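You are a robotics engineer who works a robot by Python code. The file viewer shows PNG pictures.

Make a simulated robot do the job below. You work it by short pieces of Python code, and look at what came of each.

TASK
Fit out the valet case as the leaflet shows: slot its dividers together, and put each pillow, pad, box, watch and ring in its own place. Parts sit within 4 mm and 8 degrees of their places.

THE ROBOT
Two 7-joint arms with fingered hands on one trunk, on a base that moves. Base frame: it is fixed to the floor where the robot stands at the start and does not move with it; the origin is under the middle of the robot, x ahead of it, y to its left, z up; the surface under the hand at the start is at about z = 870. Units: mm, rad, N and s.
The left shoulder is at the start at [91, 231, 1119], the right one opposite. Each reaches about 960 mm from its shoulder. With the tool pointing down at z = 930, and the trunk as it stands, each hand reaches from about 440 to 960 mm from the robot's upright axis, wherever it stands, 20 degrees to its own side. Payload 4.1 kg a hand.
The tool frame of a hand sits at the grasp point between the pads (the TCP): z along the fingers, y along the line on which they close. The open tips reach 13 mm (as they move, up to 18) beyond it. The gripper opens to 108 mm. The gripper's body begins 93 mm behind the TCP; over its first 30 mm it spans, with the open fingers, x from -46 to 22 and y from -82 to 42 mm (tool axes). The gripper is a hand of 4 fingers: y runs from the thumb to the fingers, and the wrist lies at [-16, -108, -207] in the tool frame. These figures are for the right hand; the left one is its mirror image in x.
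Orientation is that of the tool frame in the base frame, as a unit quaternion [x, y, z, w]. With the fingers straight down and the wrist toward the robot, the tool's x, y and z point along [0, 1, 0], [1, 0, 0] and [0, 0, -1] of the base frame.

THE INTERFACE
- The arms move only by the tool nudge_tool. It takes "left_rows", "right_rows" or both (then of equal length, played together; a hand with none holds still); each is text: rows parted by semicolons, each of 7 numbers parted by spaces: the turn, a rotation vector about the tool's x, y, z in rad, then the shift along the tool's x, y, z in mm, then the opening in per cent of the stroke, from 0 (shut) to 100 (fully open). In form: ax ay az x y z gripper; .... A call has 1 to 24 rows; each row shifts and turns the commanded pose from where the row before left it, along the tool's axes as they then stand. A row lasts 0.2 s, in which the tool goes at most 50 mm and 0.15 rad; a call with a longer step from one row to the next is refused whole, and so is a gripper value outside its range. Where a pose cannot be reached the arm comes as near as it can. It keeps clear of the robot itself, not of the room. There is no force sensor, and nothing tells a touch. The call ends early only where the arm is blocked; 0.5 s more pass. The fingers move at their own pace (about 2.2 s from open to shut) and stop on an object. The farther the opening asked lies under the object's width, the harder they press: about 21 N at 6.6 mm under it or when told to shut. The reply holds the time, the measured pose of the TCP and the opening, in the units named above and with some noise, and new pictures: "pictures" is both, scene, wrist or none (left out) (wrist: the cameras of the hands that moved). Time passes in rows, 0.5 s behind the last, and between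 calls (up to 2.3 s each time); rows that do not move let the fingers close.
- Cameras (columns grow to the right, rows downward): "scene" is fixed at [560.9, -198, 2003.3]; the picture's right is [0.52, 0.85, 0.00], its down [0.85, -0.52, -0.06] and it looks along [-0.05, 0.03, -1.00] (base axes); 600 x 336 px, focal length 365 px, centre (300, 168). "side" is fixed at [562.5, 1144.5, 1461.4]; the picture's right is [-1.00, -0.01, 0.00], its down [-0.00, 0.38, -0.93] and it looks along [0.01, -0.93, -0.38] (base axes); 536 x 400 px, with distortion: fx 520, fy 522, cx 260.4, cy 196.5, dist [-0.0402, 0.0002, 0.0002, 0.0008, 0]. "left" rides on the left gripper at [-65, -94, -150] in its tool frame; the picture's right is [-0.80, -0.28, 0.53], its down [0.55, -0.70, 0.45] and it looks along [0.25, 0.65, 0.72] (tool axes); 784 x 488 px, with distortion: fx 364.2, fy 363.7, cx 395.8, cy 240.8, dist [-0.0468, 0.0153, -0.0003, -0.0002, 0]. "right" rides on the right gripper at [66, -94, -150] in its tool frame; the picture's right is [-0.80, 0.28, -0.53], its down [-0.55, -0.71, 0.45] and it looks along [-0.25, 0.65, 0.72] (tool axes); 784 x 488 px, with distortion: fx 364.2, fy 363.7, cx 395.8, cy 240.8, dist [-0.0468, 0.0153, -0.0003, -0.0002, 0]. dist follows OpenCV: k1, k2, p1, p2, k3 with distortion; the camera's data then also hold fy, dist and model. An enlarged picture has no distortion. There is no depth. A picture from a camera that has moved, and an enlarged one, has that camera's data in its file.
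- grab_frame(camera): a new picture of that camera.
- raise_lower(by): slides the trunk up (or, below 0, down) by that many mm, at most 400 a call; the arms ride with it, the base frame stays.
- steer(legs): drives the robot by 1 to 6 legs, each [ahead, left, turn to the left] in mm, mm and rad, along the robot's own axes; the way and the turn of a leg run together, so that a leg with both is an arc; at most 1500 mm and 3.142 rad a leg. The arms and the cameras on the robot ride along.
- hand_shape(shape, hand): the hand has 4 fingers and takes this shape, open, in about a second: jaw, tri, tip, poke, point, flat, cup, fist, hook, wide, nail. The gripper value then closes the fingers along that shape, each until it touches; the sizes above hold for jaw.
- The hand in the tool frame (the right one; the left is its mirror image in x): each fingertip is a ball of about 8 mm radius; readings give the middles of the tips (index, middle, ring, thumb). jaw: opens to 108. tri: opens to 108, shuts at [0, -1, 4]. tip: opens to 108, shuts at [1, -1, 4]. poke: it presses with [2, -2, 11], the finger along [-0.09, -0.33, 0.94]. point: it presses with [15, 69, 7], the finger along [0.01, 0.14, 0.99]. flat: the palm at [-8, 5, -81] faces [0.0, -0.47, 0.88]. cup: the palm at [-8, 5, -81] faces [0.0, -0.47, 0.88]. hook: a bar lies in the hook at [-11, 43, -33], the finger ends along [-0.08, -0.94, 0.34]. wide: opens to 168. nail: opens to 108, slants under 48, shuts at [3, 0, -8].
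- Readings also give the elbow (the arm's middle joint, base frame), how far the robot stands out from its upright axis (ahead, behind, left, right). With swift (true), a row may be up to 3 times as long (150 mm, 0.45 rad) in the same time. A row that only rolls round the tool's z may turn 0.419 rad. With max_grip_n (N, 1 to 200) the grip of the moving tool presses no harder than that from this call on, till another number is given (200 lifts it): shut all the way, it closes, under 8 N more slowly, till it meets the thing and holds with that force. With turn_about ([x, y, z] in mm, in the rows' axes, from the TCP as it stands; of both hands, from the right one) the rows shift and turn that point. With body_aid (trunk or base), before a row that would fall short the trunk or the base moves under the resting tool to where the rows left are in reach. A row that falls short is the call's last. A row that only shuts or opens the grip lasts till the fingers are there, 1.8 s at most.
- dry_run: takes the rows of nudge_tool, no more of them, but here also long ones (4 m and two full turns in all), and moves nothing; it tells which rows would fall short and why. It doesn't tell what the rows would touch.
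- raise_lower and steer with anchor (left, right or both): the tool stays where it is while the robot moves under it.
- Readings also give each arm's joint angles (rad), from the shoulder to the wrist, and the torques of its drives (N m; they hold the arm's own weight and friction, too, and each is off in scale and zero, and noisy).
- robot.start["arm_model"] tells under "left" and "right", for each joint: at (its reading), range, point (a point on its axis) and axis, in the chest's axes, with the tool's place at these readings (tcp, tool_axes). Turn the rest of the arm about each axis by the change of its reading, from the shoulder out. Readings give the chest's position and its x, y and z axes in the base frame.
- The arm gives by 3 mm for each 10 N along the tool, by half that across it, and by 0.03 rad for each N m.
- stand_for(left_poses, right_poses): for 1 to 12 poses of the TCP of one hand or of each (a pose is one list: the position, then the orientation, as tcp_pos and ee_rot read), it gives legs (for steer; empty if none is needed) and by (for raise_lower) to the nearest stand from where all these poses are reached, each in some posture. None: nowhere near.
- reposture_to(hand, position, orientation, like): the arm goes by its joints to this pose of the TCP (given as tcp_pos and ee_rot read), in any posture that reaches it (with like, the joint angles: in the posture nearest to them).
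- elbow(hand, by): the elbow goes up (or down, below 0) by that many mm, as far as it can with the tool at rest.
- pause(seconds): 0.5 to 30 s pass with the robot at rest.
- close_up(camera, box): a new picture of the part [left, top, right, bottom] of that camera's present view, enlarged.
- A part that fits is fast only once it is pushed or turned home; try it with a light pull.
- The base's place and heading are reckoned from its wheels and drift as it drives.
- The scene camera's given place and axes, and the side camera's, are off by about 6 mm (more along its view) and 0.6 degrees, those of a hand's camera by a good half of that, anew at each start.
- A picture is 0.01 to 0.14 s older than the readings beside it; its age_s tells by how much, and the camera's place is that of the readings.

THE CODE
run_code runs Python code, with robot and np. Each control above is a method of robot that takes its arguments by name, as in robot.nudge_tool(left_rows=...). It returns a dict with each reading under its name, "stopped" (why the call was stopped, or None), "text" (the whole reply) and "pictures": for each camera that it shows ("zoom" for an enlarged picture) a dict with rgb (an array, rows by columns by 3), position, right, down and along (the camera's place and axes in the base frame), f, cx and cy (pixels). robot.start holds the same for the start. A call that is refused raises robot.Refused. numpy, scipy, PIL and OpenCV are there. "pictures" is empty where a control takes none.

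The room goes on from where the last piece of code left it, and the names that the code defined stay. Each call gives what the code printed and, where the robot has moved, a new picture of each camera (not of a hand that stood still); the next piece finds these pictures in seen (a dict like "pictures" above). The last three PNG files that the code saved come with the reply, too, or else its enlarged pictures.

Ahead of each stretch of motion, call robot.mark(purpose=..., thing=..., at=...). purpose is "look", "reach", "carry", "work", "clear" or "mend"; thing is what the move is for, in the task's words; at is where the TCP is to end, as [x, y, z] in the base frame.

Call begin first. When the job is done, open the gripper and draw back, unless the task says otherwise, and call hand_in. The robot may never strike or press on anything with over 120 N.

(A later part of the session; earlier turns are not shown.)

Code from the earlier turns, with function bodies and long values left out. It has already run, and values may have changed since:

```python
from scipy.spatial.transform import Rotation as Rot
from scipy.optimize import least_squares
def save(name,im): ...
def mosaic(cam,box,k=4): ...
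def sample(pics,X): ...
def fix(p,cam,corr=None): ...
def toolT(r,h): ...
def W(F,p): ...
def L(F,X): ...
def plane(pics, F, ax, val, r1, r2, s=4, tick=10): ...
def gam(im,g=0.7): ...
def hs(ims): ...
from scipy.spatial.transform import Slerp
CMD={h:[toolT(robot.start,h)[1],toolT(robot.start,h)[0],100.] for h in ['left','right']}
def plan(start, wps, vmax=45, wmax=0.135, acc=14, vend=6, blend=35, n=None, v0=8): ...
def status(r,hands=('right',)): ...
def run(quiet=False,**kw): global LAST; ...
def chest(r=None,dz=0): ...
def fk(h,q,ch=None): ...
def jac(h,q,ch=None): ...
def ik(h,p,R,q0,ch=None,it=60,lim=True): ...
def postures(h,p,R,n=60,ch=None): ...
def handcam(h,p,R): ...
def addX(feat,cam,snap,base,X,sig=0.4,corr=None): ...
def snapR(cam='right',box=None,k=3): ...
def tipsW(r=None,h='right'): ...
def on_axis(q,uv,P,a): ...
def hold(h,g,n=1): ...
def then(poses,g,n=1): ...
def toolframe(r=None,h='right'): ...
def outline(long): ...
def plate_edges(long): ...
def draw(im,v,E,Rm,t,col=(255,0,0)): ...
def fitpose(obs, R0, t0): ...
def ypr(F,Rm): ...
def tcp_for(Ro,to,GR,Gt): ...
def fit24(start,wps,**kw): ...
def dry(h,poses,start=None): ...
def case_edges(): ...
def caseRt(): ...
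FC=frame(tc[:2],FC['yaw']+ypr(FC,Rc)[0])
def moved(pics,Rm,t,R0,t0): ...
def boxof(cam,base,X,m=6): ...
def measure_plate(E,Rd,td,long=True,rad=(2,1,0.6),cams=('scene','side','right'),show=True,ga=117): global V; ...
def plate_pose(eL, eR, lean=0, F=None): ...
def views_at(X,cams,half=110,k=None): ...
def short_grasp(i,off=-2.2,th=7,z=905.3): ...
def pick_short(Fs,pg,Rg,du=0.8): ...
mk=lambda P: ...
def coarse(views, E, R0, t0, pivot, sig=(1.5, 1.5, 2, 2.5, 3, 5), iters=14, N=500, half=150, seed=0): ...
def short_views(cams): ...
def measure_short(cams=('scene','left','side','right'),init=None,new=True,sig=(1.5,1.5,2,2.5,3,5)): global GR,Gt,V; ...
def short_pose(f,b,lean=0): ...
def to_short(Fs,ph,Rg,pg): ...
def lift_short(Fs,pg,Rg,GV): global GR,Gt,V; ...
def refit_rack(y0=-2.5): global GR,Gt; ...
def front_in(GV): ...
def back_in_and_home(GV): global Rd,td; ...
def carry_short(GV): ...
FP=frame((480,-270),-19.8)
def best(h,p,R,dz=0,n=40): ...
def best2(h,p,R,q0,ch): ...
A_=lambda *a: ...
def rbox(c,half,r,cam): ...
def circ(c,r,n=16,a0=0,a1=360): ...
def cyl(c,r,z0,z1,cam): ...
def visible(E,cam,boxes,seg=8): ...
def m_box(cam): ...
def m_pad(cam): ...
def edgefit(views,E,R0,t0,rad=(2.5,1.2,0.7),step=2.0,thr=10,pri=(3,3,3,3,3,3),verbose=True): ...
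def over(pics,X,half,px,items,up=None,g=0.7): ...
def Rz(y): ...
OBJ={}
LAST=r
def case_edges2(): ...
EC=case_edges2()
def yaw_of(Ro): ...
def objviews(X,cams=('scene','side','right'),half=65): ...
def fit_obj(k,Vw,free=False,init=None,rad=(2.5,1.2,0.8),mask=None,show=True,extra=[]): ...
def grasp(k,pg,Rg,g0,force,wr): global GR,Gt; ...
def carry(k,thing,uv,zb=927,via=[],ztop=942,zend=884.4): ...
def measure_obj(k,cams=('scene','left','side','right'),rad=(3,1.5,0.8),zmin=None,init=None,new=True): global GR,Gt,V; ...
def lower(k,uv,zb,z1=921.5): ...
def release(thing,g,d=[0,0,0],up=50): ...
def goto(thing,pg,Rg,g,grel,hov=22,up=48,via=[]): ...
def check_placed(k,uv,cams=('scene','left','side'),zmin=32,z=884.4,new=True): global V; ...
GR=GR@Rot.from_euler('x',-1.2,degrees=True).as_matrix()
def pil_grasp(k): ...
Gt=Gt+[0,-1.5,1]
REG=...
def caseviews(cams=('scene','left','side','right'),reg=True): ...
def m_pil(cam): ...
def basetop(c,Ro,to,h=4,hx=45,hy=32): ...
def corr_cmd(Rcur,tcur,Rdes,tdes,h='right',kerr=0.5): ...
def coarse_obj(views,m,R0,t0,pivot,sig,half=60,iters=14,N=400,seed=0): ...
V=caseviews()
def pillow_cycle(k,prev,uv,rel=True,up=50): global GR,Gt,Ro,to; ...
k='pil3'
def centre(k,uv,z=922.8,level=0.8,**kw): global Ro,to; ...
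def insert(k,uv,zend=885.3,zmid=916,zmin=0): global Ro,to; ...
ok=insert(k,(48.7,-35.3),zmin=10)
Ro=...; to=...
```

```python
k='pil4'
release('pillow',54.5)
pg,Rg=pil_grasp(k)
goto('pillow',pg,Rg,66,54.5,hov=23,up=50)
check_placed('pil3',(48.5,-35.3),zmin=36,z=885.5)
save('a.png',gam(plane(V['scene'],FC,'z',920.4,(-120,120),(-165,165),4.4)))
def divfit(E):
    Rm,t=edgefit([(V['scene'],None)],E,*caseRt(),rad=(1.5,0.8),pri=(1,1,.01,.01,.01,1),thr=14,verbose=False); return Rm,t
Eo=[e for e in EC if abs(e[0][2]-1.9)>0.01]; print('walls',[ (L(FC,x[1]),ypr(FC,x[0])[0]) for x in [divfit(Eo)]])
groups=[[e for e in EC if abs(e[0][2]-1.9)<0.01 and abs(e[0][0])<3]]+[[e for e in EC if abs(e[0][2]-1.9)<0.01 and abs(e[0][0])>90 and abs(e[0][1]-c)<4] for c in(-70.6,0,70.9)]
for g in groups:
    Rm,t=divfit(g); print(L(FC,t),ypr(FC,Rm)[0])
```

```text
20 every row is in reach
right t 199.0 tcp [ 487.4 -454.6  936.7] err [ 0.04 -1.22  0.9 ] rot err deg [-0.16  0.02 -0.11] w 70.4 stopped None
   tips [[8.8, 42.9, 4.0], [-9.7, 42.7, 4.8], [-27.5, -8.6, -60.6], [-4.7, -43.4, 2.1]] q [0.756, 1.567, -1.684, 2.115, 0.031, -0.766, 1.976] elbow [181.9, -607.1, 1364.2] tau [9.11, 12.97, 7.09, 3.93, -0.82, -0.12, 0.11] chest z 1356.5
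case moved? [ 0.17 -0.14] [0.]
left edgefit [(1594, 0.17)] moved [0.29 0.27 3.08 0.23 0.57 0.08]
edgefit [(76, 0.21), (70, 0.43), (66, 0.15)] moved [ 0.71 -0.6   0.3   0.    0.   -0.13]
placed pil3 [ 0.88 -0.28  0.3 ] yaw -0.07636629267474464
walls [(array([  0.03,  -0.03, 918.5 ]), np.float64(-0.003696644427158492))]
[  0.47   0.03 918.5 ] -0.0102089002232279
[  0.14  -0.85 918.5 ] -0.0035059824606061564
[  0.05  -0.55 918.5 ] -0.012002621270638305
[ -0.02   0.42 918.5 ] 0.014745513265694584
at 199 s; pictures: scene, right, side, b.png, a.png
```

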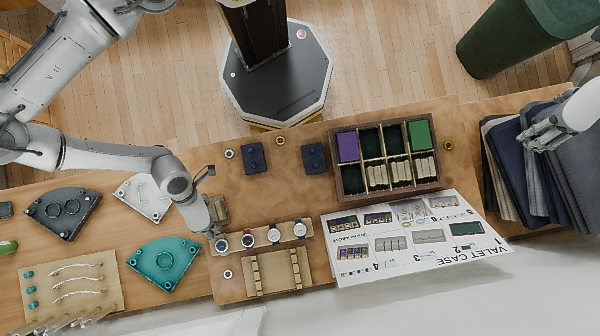

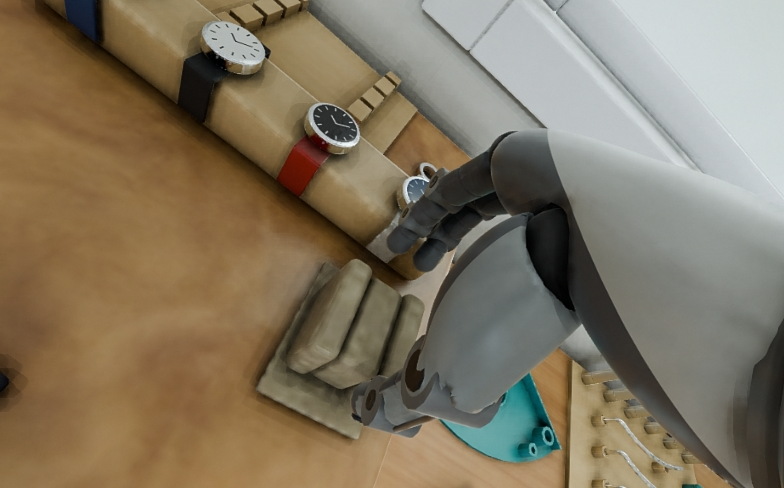

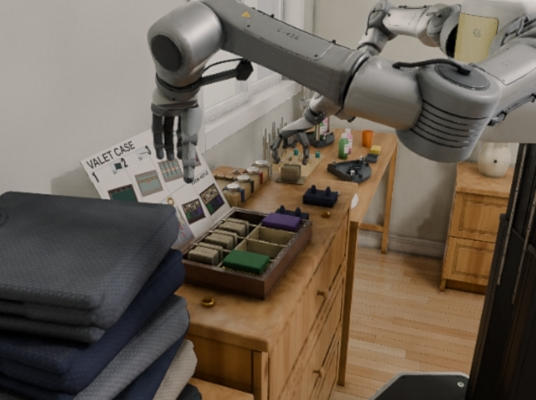

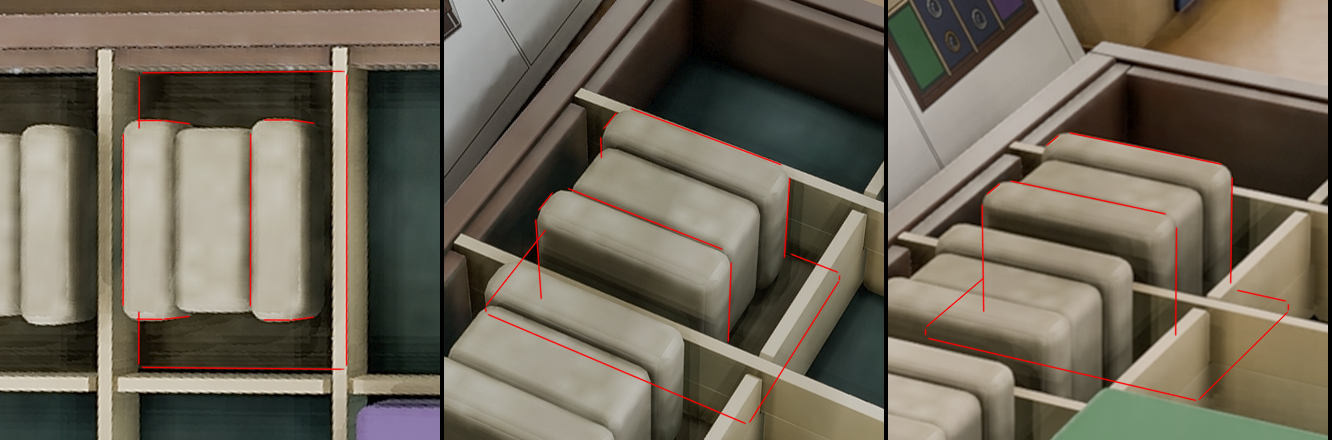

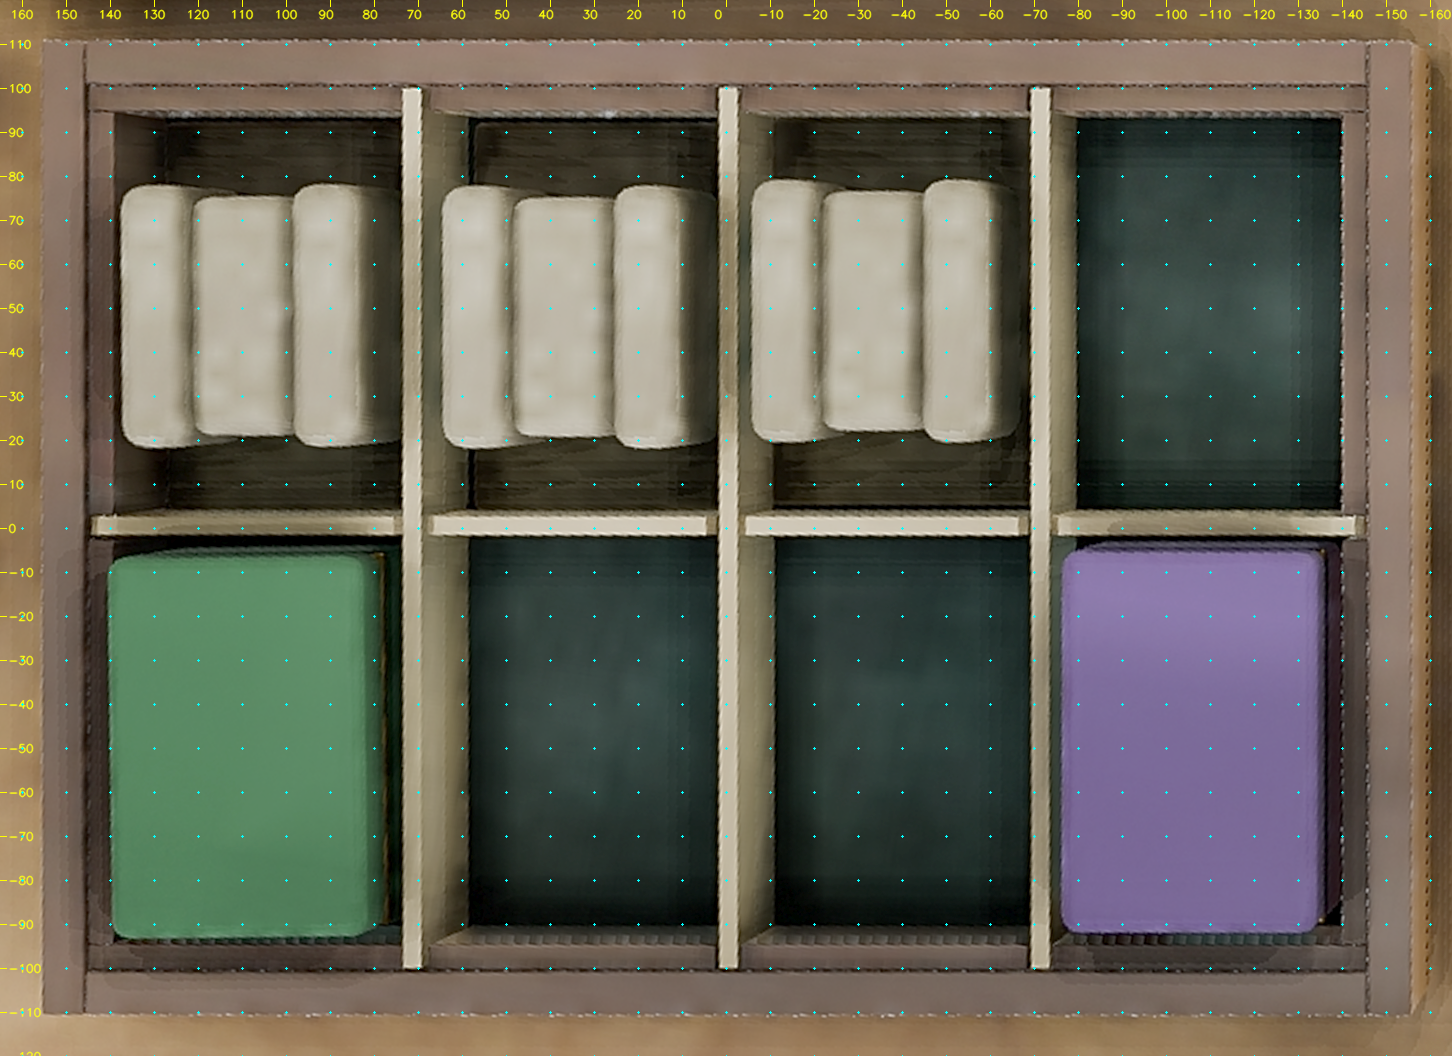

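```python
DIVU=0.55; DIVV=(-71.45,-0.55,71.3)
def case_edges3():
    E=[]
    for s in(-1,1):
        E.append((A_(s*110.5,-155.7,920),A_(s*110.5,155.7,920),None)); E.append((A_(-110.5,s*155.7,920),A_(110.5,s*155.7,920),None))
        vsg=[-138,-76,-66,-5,5,66,76,138]
        for i in range(0,8,2):
            E.append((A_(s*95,vsg[i],918.5),A_(s*95,vsg[i+1],918.5),None)); E.append((A_(DIVU+s*2,vsg[i],920.4),A_(DIVU+s*2,vsg[i+1],920.4),None))
        for a,b in[(-93,-5),(5,93)]: E.append((A_(a,s*139.7,918.5),A_(b,s*139.7,918.5),None))
        for c in DIVV: E.append((A_(-99,c+2*s,920.4),A_(99,c+2*s,920.4),None))
    return [(a-[0,0,918.5],b-[0,0,918.5],n) for a,b,n in E]
E3=case_edges3()
OCC=[((-48.5,v,7),A_(45.5,31,11)) for v in(-106.7,107)]+[((48.5,v,10),A_(32,29.5,16)) for v in(106.5,34.5,-35.6,-106.5)]
def EC(cam): return visible(E3,cam,OCC,seg=10)
_ls=least_squares
def edgefit(views,E,R0,t0,rad=(2.5,1.2,0.7),step=2.0,thr=10,pri=(3,3,3,3,3,3),verbose=True):
    Rm,t=R0.copy(),t0.copy(); pri=np.array(pri,float); fr=pri>=0.05
    def full(y): x=np.zeros(6); x[fr]=y; return x
    for rr in rad:
        C=[]
        for vi,(pics,mask) in enumerate(views):
            pos=pics[0]['position']; P=[];D=[]
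            for a,b,ns in (E(Rm.T@(pos-t)) if callable(E) else E):
                l=np.linalg.norm(b-a)
                if l<2.0 or (ns and l<5): continue
                if ns and not any((Rm@n)@(pos-(Rm@a+t))>0.03*np.linalg.norm(pos-t) for n in ns): continue
                for s in (np.arange(1.5,l-1.5,step) if ns else (np.arange(max(1,int(l/step)))+0.5)*l/max(1,int(l/step))): P.append(a+(b-a)*s/l); D.append((b-a)/l)
            if not len(P): continue
            P=np.array(P);D=np.array(D)
            if mask is not None: k=mask(P); P,D=P[k],D[k]
            if not len(P): continue
            X=P@Rm.T+t; Dw=D@Rm.T; N=np.cross(X-pos,Dw); N/=np.linalg.norm(N,axis=1)[:,None]
            o=np.arange(-rr-0.3,rr+0.31,0.1)
            prof=sum(sample(pics,X[:,None]+Dw[:,None]*k+N[:,None]*o[None,:,None]) for k in(-.8,-.4,0,.4,.8))/5
            ok=prof.sum(2).min(1)>0
            g=np.linalg.norm(prof[:,4:]-prof[:,:-4],axis=2); oo=o[2:-2]; g2=g*np.exp(-0.5*(oo/rr/1.2)**2); j=g2.argmax(1)
            for i in np.where(ok&(g.max(1)>thr)&(j>0)&(j<len(oo)-1))[0]:
                y=g[i,j[i]-1:j[i]+2]; den=y[0]-2*y[1]+y[2]; dd=np.clip(0.5*(y[0]-y[2])/den,-1,1) if den<0 else 0
                C.append((P[i],N[i],N[i]@X[i]+oo[j[i]]+0.1*dd,vi))
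        P=np.array([c[0] for c in C]);N=np.array([c[1] for c in C]);d=np.array([c[2] for c in C]);Vv=np.array([c[3] for c in C])
        def e(x): return np.sum((P@(Rot.from_rotvec(x[3:]/100).as_matrix()@R0).T+t0+x[:3])*N,1)-d
        def rob(r,c=rr/3): return np.sign(r)*c*np.sqrt(np.log1p((r/c)**2))
        x0=np.r_[t-t0,100*Rot.from_matrix(Rm@R0.T).as_rotvec()]
        s=_ls(lambda y:np.r_[rob(e(full(y))),y/pri[fr]*0.3],x0[fr]); x=full(s.x)
        Rm,t=Rot.from_rotvec(x[3:]/100).as_matrix()@R0,t0+x[:3]
    if verbose: print('edgefit',[(int((Vv==i).sum()),round(float(np.median(np.abs(e(x)[Vv==i]))),2)) for i in sorted(set(Vv))],'moved',x)
    return Rm,t
def caseviews(cams=('scene','left','side','right'),reg=True):
    out={}; X=W(FC,[[a,b,z] for a in(-112,112) for b in(-157,157) for z in(885,990)])
    for c in cams:
        b=robot.grab_frame(camera=c)['pictures'][c]
        pics=fix(mosaic(c,boxof(c,b,X) if c!='right' else [60,60,700,488],{'scene':6,'left':5,'side':6,'right':3}[c]),c)
        if c in REG:
            pics=moved(pics,*REG[c],*caseRt())
            if c=='scene':
                Rm,t=edgefit([(pics,None)],EC,*caseRt(),rad=(2.0,1.0,0.6),pri=(1,1,.01,.01,.01,1),thr=14,verbose=False); print('case moved?',L(FC,t)[:2],ypr(FC,Rm)[:1])
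        else:
            print(c,end=' '); Rm,t=edgefit([(pics,None)],EC,*caseRt(),rad=(3,1.5,1.0,0.6),pri=(.6,.6,.5,.1,.1,.1),thr=14)
            pics=moved(pics,Rm,t,*caseRt())
        out[c]=pics
    return out
Vw=objviews(OBJ[k][2]+[0,0,25],('right',)); R2,t2=fit_obj(k,Vw,show=False); print((tipsW()-t2)@R2)
assert np.linalg.norm(t2-OBJ[k][2])<3.5
OBJ[k][1:]=[R2,t2]; pg,Rg=pil_grasp(k)
grasp(k,pg,Rg,66,12,(45,60))
Gt=Gt+[-1,-0.3,0.3]; GR=GR@Rz(-0.6)
uv=(48.75,-106.55)
carry(k,'pillow',uv,zb=924.5,ztop=940,zend=885.5)
Ro,to=measure_obj(k)
save('c.png',hs([basetop(c,Ro,to) for c in('scene','left','right')]))
```

```text
edgefit [(153, 0.16)] moved [ 1.05 -0.35  0.    0.    0.   -0.03]
[[ 43.18   8.11  61.69]
 [ 42.95 -10.39  60.94]
 [ -8.4  -27.92 126.37]
 [-43.14  -5.25  63.6 ]]
right t 201.8 tcp [ 488.8 -453.6  912.1] err [ 0.4   0.13 -0.7 ] rot err deg [-0.16  0.02 -0.09] w 49.6 stopped None
   tips [[8.9, 32.0, 3.7], [-9.3, 33.0, 4.7], [-27.3, -6.9, -66.4], [-2.6, -33.6, 3.2]] q [0.714, 1.518, -1.672, 2.059, -0.01, -0.759, 2.005] elbow [189.0, -605.3, 1345.9] tau [10.32, 14.2, 6.19, 3.47, -0.67, -0.12, -0.02] chest z 1356.5
22 every row is in reach
right t 207.4 tcp [618.2 -48.7 965.2] err [ 0.2  -1.64 -0.7 ] rot err deg [-0.   -0.01 -0.1 ] w 49.1 stopped None
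   tips [[9.8, 32.1, 4.1], [-9.3, 33.0, 4.7], [-27.8, -5.3, -71.1], [-2.6, -33.6, 3.2]] q [1.197, 0.581, -1.613, 1.892, 0.586, -1.56, 2.107] elbow [443.1, -349.5, 1256.0] tau [21.0, 4.5, 8.65, 3.71, -1.39, -0.24, 0.01] chest z 1353.4
case moved? [ 0.05 -0.01] [0.03]
left edgefit [(1169, 0.09)] moved [-0.32 -0.35  0.66 -0.05 -0.14  0.28]
right edgefit [(458, 0.03)] moved [ 1.12  0.58  0.53  0.14 -0.12 -0.01]
edgefit [(95, 0.48), (180, 0.18), (159, 0.42), (148, 0.28)] moved [ 0.59  0.82  0.6  -0.8   0.62 -1.62]
pil4 [  49.79 -107.    924.4 ] ypr [-1.03 -0.56  0.14] tips [[ 33.14  11.01  36.88]
 [ 34.52  -8.05  36.15]
 [ -3.54 -28.04 111.69]
 [-32.23  -3.03  37.48]]
at 207 s; pictures: scene, right, side, a.png, c.png
```

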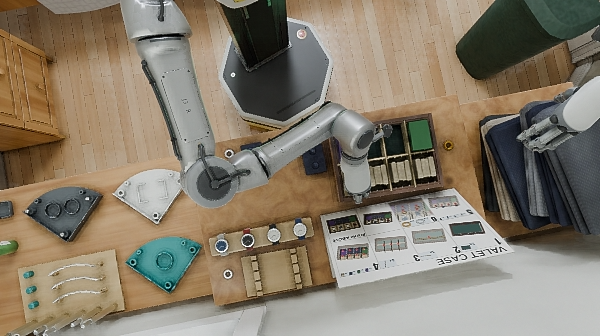

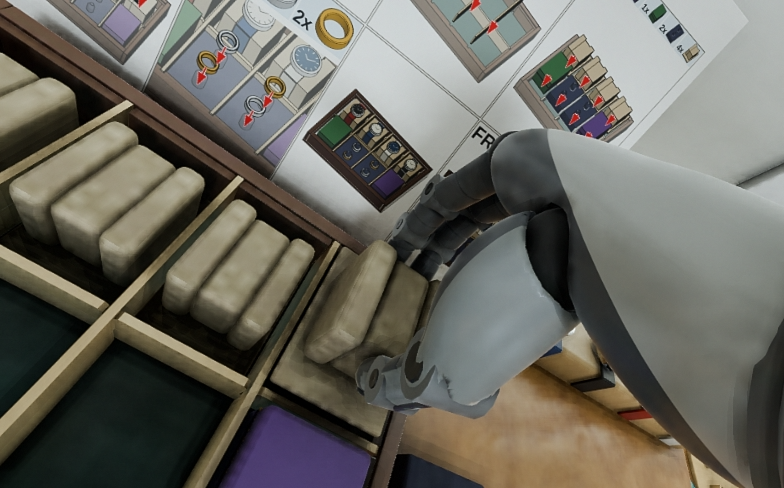

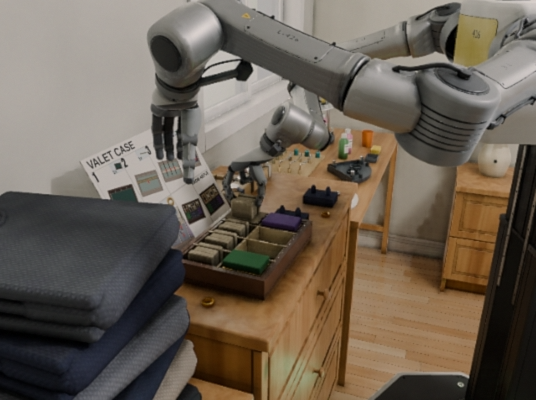

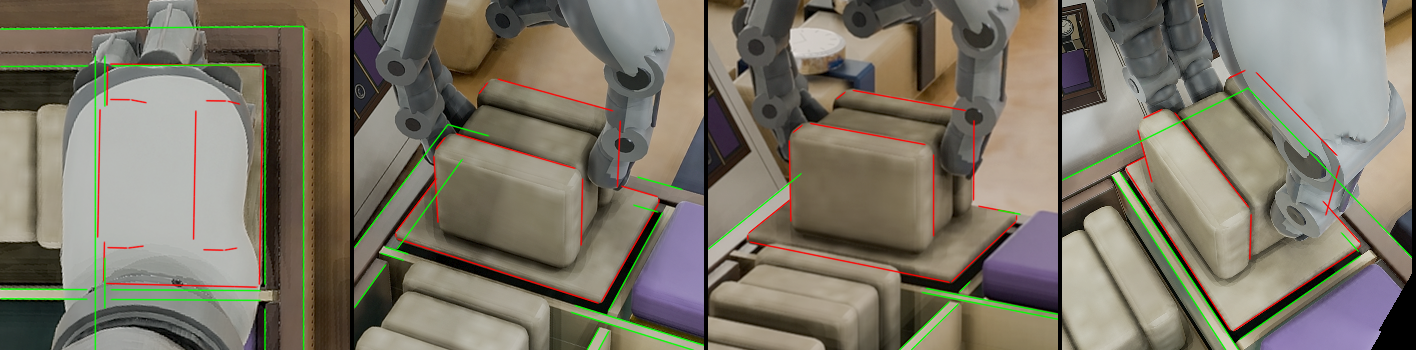

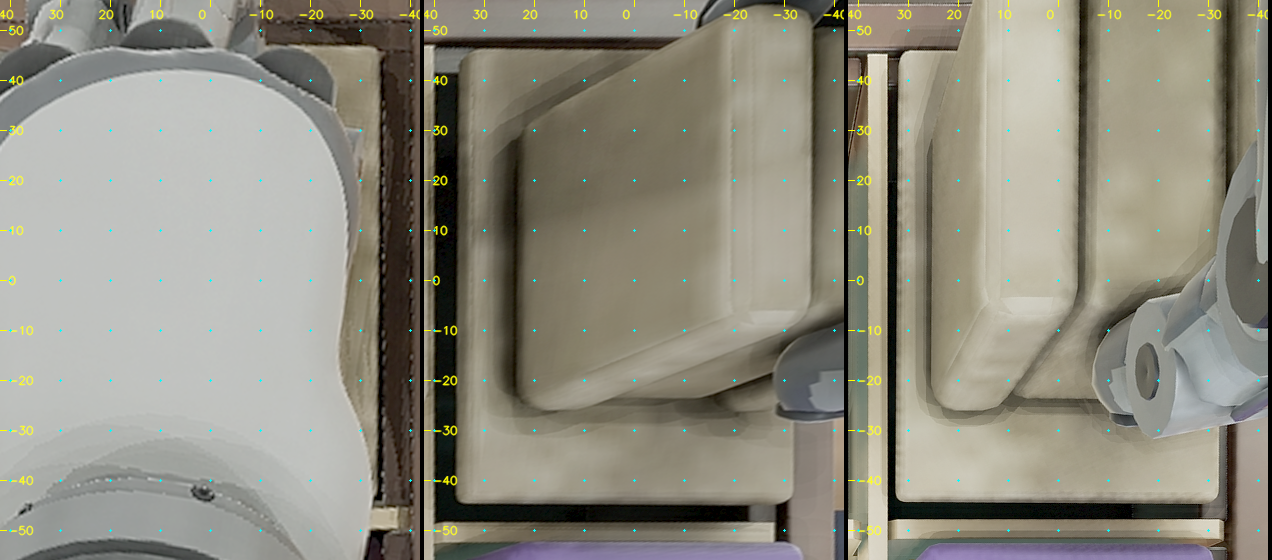

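```python
import inspect
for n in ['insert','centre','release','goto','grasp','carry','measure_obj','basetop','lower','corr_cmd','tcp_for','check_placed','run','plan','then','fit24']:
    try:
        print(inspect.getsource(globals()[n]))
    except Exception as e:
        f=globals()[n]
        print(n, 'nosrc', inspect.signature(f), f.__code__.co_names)
status()
```

```text
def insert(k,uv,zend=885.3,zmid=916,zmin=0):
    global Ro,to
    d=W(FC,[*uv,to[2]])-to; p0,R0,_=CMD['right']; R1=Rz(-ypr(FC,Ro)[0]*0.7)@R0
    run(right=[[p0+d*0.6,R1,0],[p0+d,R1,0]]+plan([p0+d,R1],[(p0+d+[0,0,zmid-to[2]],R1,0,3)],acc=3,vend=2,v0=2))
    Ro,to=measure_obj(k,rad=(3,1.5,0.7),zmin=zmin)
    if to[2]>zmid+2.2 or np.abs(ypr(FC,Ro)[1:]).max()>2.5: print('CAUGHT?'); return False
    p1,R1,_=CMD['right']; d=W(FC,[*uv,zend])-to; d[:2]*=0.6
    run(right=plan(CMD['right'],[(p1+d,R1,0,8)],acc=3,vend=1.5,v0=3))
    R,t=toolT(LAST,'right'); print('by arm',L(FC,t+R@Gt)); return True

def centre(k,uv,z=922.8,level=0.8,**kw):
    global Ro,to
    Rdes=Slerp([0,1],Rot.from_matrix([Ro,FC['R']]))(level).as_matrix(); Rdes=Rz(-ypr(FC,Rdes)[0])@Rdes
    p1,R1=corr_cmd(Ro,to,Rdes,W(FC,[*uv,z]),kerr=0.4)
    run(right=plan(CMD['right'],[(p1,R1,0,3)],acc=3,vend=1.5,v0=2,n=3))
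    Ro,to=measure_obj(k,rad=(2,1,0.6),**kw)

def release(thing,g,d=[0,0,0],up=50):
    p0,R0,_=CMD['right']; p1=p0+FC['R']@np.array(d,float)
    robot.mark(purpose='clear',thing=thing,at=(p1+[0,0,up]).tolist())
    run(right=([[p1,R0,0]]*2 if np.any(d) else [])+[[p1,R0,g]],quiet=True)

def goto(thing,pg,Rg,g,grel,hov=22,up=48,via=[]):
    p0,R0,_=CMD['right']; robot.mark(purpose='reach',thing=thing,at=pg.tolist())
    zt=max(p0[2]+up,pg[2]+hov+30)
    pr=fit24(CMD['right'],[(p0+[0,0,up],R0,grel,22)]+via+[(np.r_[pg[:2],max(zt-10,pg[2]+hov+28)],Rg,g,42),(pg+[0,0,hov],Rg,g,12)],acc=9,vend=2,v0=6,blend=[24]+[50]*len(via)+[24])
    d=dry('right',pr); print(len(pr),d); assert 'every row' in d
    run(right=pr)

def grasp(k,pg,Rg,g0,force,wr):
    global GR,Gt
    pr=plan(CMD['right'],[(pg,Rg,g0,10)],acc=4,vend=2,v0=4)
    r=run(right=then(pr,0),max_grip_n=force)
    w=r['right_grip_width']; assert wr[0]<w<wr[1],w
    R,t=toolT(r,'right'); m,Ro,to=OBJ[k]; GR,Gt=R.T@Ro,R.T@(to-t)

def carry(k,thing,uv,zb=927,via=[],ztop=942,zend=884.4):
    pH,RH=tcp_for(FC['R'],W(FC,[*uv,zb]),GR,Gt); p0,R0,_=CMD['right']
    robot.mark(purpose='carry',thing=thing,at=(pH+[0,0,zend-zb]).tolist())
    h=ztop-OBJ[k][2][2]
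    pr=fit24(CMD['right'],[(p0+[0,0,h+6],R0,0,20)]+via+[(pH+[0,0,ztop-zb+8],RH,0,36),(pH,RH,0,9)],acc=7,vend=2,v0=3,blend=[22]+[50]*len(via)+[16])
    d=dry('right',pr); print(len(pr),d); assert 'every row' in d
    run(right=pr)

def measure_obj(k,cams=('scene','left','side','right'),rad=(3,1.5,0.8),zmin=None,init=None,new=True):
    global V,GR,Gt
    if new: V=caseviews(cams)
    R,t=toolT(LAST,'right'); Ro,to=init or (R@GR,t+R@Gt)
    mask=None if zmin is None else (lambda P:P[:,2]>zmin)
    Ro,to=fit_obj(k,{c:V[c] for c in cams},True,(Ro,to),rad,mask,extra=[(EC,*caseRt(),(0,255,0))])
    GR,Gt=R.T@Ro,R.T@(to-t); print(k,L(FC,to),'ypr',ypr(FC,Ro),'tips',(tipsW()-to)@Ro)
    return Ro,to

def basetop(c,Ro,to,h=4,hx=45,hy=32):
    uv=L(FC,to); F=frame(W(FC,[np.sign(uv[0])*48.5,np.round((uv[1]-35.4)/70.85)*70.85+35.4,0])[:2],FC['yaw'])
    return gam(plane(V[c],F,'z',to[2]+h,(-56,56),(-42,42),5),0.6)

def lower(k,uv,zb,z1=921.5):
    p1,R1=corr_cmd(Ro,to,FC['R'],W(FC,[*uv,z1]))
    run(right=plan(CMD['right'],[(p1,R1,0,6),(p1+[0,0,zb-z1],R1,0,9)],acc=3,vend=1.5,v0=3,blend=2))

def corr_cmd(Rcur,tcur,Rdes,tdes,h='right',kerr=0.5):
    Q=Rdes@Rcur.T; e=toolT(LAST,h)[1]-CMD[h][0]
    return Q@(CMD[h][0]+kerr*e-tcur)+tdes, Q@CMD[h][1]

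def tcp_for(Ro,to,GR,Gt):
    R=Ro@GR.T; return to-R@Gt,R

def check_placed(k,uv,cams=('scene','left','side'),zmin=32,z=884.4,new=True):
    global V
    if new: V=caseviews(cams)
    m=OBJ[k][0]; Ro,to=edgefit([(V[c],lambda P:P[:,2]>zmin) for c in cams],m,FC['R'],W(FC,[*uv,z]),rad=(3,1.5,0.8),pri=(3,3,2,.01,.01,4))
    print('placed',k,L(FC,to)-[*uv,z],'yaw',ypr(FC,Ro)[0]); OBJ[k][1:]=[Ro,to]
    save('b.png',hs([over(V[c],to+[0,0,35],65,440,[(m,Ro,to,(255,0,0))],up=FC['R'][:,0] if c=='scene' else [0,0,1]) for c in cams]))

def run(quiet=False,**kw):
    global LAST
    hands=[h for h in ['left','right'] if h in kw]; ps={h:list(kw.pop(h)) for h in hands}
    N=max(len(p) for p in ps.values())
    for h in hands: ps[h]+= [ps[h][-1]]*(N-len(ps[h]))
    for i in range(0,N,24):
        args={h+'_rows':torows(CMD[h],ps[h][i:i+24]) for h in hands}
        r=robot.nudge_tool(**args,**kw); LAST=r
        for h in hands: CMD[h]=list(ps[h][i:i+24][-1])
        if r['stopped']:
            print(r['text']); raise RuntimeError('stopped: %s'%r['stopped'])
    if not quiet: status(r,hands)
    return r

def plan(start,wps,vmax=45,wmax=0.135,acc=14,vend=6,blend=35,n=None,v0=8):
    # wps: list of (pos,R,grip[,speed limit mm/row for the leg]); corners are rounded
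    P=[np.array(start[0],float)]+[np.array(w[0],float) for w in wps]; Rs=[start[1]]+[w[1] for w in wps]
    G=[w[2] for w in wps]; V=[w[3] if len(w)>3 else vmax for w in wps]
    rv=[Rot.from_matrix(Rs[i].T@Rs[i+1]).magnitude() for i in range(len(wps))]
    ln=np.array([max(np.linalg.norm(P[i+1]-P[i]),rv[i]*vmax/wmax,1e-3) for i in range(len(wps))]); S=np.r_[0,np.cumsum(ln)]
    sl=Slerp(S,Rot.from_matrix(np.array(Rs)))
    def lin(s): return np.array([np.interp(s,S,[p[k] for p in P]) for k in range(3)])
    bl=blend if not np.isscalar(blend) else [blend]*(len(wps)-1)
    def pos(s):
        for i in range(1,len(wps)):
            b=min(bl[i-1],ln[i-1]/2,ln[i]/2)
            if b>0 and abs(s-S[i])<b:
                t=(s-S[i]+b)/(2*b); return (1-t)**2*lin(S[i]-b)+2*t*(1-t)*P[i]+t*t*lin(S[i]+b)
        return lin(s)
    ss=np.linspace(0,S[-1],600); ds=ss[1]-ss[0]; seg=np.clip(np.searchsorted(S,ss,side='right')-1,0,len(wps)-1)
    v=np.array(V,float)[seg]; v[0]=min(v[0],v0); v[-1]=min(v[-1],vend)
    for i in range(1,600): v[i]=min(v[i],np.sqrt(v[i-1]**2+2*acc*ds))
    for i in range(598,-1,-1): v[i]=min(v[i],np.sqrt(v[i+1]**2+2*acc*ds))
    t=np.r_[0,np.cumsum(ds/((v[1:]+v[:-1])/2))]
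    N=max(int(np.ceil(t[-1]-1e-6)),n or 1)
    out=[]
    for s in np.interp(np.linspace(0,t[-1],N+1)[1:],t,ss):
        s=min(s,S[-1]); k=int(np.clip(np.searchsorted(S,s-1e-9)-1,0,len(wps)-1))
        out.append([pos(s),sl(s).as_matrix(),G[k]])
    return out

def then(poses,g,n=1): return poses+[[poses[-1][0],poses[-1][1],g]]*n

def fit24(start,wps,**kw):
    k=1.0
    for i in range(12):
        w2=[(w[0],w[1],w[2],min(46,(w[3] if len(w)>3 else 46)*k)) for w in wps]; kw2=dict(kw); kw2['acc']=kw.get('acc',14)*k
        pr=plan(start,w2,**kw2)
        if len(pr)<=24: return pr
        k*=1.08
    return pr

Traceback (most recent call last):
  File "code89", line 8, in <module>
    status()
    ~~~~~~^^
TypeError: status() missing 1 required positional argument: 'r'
at 207 s; pictures: none, as the robot has not moved
```

```python
print(L(FC,to),ypr(FC,Ro),uv,k)
Ro,to=measure_obj(k,rad=(2,1,0.7),zmin=10)
save('c.png',hs([basetop(c,Ro,to) for c in ('scene','left','right')]))
```

```text
[  49.79 -107.    924.4 ] [-1.03 -0.56  0.14] (48.75, -106.55) pil4
case moved? [ 0.06 -0.01] [0.03]
left edgefit [(1172, 0.09)] moved [-0.32 -0.35  0.65 -0.05 -0.14  0.27]
right edgefit [(455, 0.03)] moved [ 1.11  0.58  0.55  0.13 -0.12 -0.01]
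edgefit [(21, 0.53), (85, 0.15), (87, 0.11), (67, 0.17)] moved [-0.14  0.11  0.51  0.    0.46 -0.96]
pil4 [  49.62 -106.96  924.91] ypr [-1.58 -0.66  0.38] tips [[ 33.05  11.23  36.54]
 [ 34.61  -7.83  35.78]
 [ -3.58 -28.31 111.12]
 [-32.19  -3.45  36.83]]
at 207 s; pictures: a.png, c.png
```

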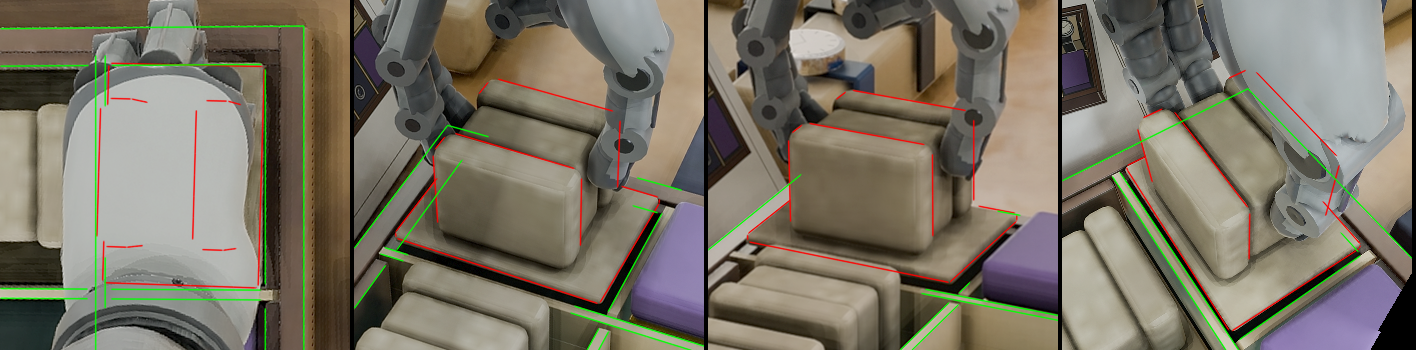

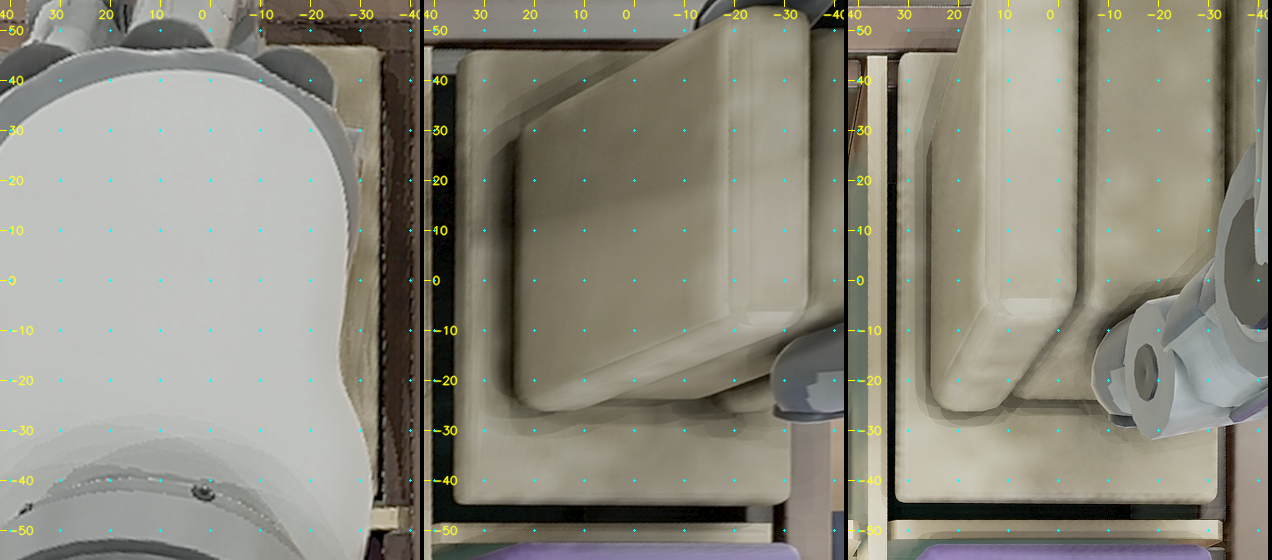

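```python
robot.mark(purpose='carry',thing='pillow',at=(CMD['right'][0]+[0,0,885.3-to[2]]).tolist())
ok=insert(k,uv,zmin=10); print(ok)
if ok: Ro,to=measure_obj(k,rad=(2,1,0.7),zmin=36)
```

```text
right t 209.1 tcp [616.9 -45.7 955.2] err [-0.46  0.66 -1.79] rot err deg [ 0.09  0.06 -0.06] w 49.1 stopped None
   tips [[9.8, 32.1, 4.1], [-9.3, 33.0, 4.7], [-27.8, -5.3, -71.1], [-2.6, -33.6, 3.2]] q [1.183, 0.574, -1.623, 1.876, 0.567, -1.539, 2.096] elbow [437.8, -348.4, 1250.4] tau [20.55, 5.04, 9.23, 3.84, -1.48, -0.23, 0.09] chest z 1353.4
case moved? [ 0.03 -0.02] [0.02]
left edgefit [(1188, 0.11)] moved [-0.21 -0.43  0.54  0.03 -0.24  0.32]
right edgefit [(464, 0.11)] moved [ 0.67  1.06  1.08 -0.04 -0.39 -0.15]
edgefit [(24, 0.39), (89, 0.15), (84, 0.1), (67, 0.14)] moved [ 0.72 -1.93 -0.06 -0.33  0.11  0.28]
pil4 [  48.62 -106.17  914.85] ypr [-0.27 -0.8   0.47] tips [[ 31.68  12.5   36.64]
 [ 33.2   -6.55  35.81]
 [ -5.03 -27.19 111.1 ]
 [-33.59  -1.99  36.9 ]]
right t 210.8 tcp [616.9 -48.  927.5] err [-0.44 -1.4   0.06] rot err deg [ 0.09  0.06 -0.22] w 49.1 stopped None
   tips [[9.8, 32.1, 4.1], [-8.9, 31.7, 3.7], [-27.8, -5.3, -71.1], [-2.8, -33.7, 3.9]] q [1.157, 0.552, -1.658, 1.826, 0.531, -1.499, 2.112] elbow [433.9, -344.5, 1236.6] tau [19.83, 5.33, 9.2, 4.18, -1.41, -0.2, -0.03] chest z 1353.4
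by arm [  49.49 -108.3   887.15]
True
case moved? [-0.   -0.02] [0.]
left edgefit [(1186, 0.09)] moved [-0.33 -0.37  0.81 -0.05 -0.15  0.28]
right edgefit [(428, 0.05)] moved [ 1.02  1.04  2.25  0.1  -0.07  0.03]
edgefit [(4, 0.65), (65, 0.08), (59, 0.08), (41, 0.05)] moved [ 0.06  2.07 -0.9   0.71 -0.6   1.6 ]
pil4 [  48.76 -106.35  886.25] ypr [ 0.48 -0.3   0.3 ] tips [[ 32.7   10.36  37.33]
 [ 32.59  -8.34  37.66]
 [ -4.42 -28.09 112.24]
 [-32.89  -3.28  37.2 ]]
at 211 s; pictures: scene, right, side, a.png
```

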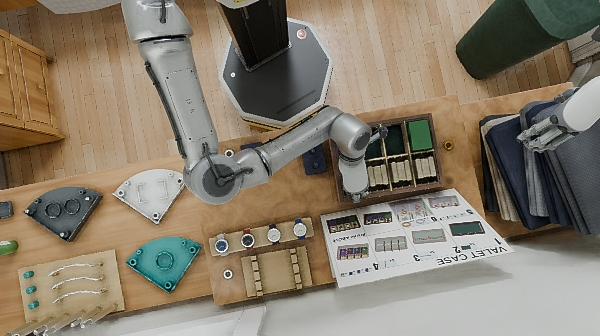

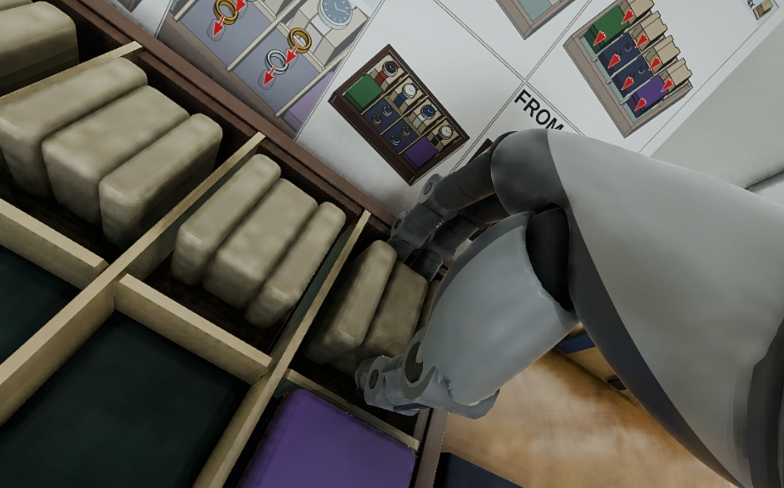

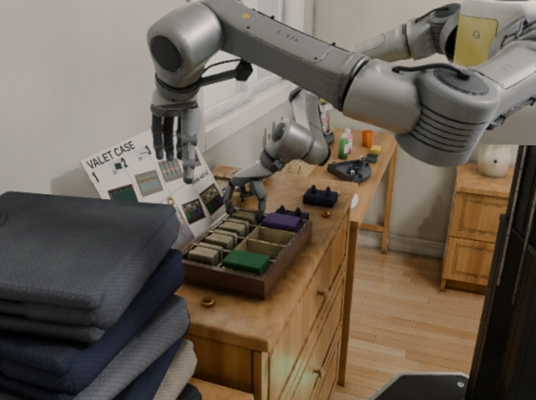

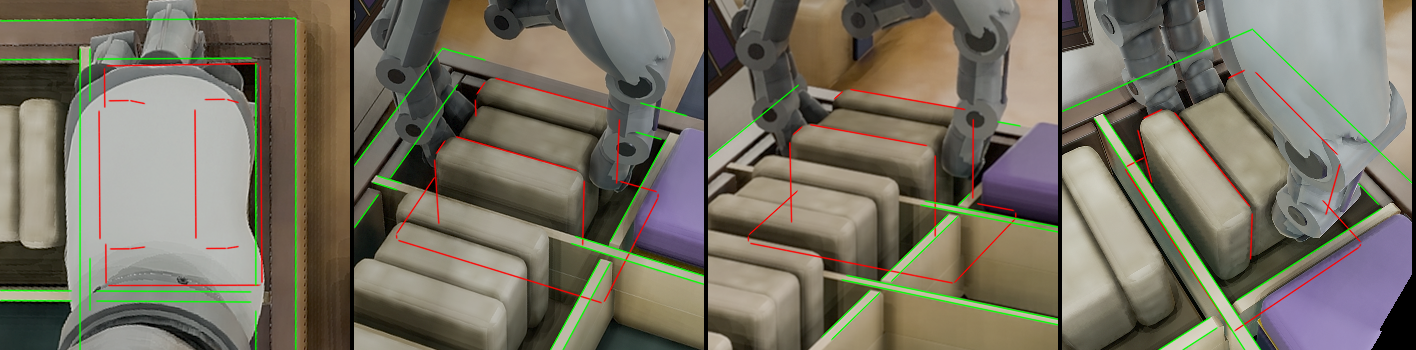

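```python
release('pillow',54.5)
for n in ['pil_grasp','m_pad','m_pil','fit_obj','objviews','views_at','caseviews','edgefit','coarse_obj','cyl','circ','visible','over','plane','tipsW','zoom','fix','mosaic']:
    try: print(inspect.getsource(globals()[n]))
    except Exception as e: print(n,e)
for k in ('pad1','pad2'): print(k,OBJ[k][2],L(FP,OBJ[k][2]),ypr(FP,OBJ[k][1]))
```

```text
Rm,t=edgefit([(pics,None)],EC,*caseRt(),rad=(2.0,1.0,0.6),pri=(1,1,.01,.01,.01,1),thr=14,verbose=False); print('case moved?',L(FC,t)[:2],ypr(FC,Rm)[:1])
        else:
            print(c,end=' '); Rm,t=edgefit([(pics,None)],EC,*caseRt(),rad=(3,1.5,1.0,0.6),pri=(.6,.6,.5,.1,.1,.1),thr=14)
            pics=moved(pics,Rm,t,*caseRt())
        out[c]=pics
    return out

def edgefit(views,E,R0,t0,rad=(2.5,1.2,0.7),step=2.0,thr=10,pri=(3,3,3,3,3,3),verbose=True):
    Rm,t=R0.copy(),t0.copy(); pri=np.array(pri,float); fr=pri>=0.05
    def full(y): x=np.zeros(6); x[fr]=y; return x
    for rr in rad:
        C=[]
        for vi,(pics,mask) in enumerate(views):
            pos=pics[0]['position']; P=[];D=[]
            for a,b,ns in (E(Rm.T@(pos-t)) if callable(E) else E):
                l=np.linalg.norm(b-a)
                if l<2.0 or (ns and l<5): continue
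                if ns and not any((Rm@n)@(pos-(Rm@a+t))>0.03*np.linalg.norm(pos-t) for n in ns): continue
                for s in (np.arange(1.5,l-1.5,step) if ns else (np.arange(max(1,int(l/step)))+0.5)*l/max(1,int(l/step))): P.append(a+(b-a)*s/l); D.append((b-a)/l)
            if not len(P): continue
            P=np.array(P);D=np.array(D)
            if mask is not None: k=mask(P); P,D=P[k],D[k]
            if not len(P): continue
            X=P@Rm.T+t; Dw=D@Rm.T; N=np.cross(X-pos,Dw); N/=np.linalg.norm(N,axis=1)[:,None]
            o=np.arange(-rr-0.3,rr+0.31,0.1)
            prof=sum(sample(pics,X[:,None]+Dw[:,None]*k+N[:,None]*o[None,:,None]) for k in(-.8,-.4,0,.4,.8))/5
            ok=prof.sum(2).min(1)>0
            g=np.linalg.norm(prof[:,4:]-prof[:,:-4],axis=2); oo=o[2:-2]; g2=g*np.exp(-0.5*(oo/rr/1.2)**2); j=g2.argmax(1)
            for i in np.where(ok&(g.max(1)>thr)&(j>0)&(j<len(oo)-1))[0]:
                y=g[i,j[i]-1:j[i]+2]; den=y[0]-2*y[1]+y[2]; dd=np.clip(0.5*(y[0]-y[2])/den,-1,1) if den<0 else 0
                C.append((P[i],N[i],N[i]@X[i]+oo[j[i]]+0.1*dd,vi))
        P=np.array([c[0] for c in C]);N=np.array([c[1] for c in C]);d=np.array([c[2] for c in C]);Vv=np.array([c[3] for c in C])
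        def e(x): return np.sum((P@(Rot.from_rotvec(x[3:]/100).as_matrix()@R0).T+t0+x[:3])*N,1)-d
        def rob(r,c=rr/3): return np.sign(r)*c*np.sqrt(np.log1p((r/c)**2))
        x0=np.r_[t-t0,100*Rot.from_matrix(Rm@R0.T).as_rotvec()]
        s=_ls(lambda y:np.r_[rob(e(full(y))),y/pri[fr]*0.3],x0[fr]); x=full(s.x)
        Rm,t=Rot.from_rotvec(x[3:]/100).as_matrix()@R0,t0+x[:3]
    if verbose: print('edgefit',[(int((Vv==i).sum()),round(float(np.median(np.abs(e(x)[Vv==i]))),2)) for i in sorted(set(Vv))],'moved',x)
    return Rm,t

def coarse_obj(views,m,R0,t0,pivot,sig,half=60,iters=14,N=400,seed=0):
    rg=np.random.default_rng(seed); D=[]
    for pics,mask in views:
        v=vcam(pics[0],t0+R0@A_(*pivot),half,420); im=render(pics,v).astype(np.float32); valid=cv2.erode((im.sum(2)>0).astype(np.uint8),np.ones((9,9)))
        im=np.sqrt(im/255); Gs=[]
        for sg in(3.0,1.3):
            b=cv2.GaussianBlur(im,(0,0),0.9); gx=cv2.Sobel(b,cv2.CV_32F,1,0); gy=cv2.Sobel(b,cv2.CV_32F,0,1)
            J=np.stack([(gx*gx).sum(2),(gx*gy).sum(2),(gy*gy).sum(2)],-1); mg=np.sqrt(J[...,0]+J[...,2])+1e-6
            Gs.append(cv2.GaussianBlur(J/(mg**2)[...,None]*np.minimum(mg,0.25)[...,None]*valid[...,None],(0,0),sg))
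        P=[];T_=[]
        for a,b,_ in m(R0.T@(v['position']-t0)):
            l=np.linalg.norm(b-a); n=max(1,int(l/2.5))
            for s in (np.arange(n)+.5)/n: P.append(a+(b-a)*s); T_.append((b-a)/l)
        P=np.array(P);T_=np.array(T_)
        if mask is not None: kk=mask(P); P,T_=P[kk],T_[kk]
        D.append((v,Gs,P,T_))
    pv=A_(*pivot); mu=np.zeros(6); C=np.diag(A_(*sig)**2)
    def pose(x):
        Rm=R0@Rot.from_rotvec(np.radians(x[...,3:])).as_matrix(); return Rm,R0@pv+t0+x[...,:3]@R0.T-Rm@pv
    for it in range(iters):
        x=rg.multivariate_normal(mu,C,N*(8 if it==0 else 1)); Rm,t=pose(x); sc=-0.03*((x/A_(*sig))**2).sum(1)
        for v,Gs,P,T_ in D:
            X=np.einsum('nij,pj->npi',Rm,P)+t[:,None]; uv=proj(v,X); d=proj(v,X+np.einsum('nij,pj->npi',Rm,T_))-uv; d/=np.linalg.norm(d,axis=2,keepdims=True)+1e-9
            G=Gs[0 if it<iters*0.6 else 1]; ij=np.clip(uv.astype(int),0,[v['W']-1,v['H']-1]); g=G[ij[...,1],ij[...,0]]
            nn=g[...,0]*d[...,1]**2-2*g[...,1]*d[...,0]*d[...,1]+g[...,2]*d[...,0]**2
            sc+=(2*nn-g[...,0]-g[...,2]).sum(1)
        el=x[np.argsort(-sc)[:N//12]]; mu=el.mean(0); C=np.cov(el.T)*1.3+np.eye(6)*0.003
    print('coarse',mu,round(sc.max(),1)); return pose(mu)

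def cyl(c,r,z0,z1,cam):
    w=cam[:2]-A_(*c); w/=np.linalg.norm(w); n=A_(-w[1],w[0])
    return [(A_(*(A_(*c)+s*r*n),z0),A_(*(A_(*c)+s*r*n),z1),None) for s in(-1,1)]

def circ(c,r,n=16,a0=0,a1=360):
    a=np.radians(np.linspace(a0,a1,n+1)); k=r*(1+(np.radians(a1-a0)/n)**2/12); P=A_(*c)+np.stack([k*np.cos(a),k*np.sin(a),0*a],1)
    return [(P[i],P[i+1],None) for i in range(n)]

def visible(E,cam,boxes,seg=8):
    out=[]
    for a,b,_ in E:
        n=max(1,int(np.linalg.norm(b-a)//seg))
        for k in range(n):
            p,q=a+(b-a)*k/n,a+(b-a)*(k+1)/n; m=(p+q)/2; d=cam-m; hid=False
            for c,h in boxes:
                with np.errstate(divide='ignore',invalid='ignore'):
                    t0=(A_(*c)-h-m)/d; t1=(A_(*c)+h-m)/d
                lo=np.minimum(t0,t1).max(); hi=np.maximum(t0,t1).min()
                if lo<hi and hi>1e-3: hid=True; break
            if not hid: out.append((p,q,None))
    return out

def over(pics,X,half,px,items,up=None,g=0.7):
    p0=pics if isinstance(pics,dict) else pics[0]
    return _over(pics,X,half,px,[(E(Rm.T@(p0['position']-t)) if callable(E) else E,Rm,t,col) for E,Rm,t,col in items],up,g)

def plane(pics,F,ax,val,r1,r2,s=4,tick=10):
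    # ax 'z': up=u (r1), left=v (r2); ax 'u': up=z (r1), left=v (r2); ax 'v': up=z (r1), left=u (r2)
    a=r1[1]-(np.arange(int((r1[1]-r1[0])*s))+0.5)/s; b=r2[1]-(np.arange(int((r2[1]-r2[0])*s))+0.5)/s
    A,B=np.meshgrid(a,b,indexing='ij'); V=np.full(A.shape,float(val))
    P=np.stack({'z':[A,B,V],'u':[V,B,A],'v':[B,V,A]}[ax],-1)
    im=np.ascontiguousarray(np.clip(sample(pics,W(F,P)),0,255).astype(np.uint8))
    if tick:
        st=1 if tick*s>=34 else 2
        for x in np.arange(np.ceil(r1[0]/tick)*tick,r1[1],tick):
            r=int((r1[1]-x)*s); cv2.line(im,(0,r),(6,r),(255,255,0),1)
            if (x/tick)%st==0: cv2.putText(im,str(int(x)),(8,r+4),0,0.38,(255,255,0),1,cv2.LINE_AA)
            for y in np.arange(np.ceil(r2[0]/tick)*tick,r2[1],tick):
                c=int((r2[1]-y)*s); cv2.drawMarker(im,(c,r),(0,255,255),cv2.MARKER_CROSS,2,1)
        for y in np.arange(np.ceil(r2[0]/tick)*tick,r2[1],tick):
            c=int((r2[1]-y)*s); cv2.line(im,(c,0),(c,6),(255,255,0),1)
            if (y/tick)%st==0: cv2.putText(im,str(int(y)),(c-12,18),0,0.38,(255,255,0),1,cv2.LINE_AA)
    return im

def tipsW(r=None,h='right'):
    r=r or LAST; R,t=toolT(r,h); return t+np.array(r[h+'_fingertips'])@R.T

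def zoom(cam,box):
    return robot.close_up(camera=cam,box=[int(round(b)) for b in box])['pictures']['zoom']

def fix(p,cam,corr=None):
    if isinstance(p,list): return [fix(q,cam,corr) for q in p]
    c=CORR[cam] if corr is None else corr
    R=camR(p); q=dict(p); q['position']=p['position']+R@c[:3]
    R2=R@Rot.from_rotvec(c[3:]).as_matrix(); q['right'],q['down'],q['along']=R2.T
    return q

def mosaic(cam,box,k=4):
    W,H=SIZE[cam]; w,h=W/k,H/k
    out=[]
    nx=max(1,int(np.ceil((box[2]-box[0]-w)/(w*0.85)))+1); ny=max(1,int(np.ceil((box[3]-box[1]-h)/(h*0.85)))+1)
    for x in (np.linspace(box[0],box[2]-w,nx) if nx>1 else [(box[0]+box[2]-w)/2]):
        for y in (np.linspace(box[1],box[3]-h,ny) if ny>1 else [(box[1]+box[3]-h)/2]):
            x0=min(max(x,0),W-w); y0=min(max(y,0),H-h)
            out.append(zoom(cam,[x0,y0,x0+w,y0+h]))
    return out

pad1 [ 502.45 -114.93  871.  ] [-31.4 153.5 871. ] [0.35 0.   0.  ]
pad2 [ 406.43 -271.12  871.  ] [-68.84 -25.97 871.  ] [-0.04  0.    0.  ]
at 212 s; pictures: scene, right, side
```

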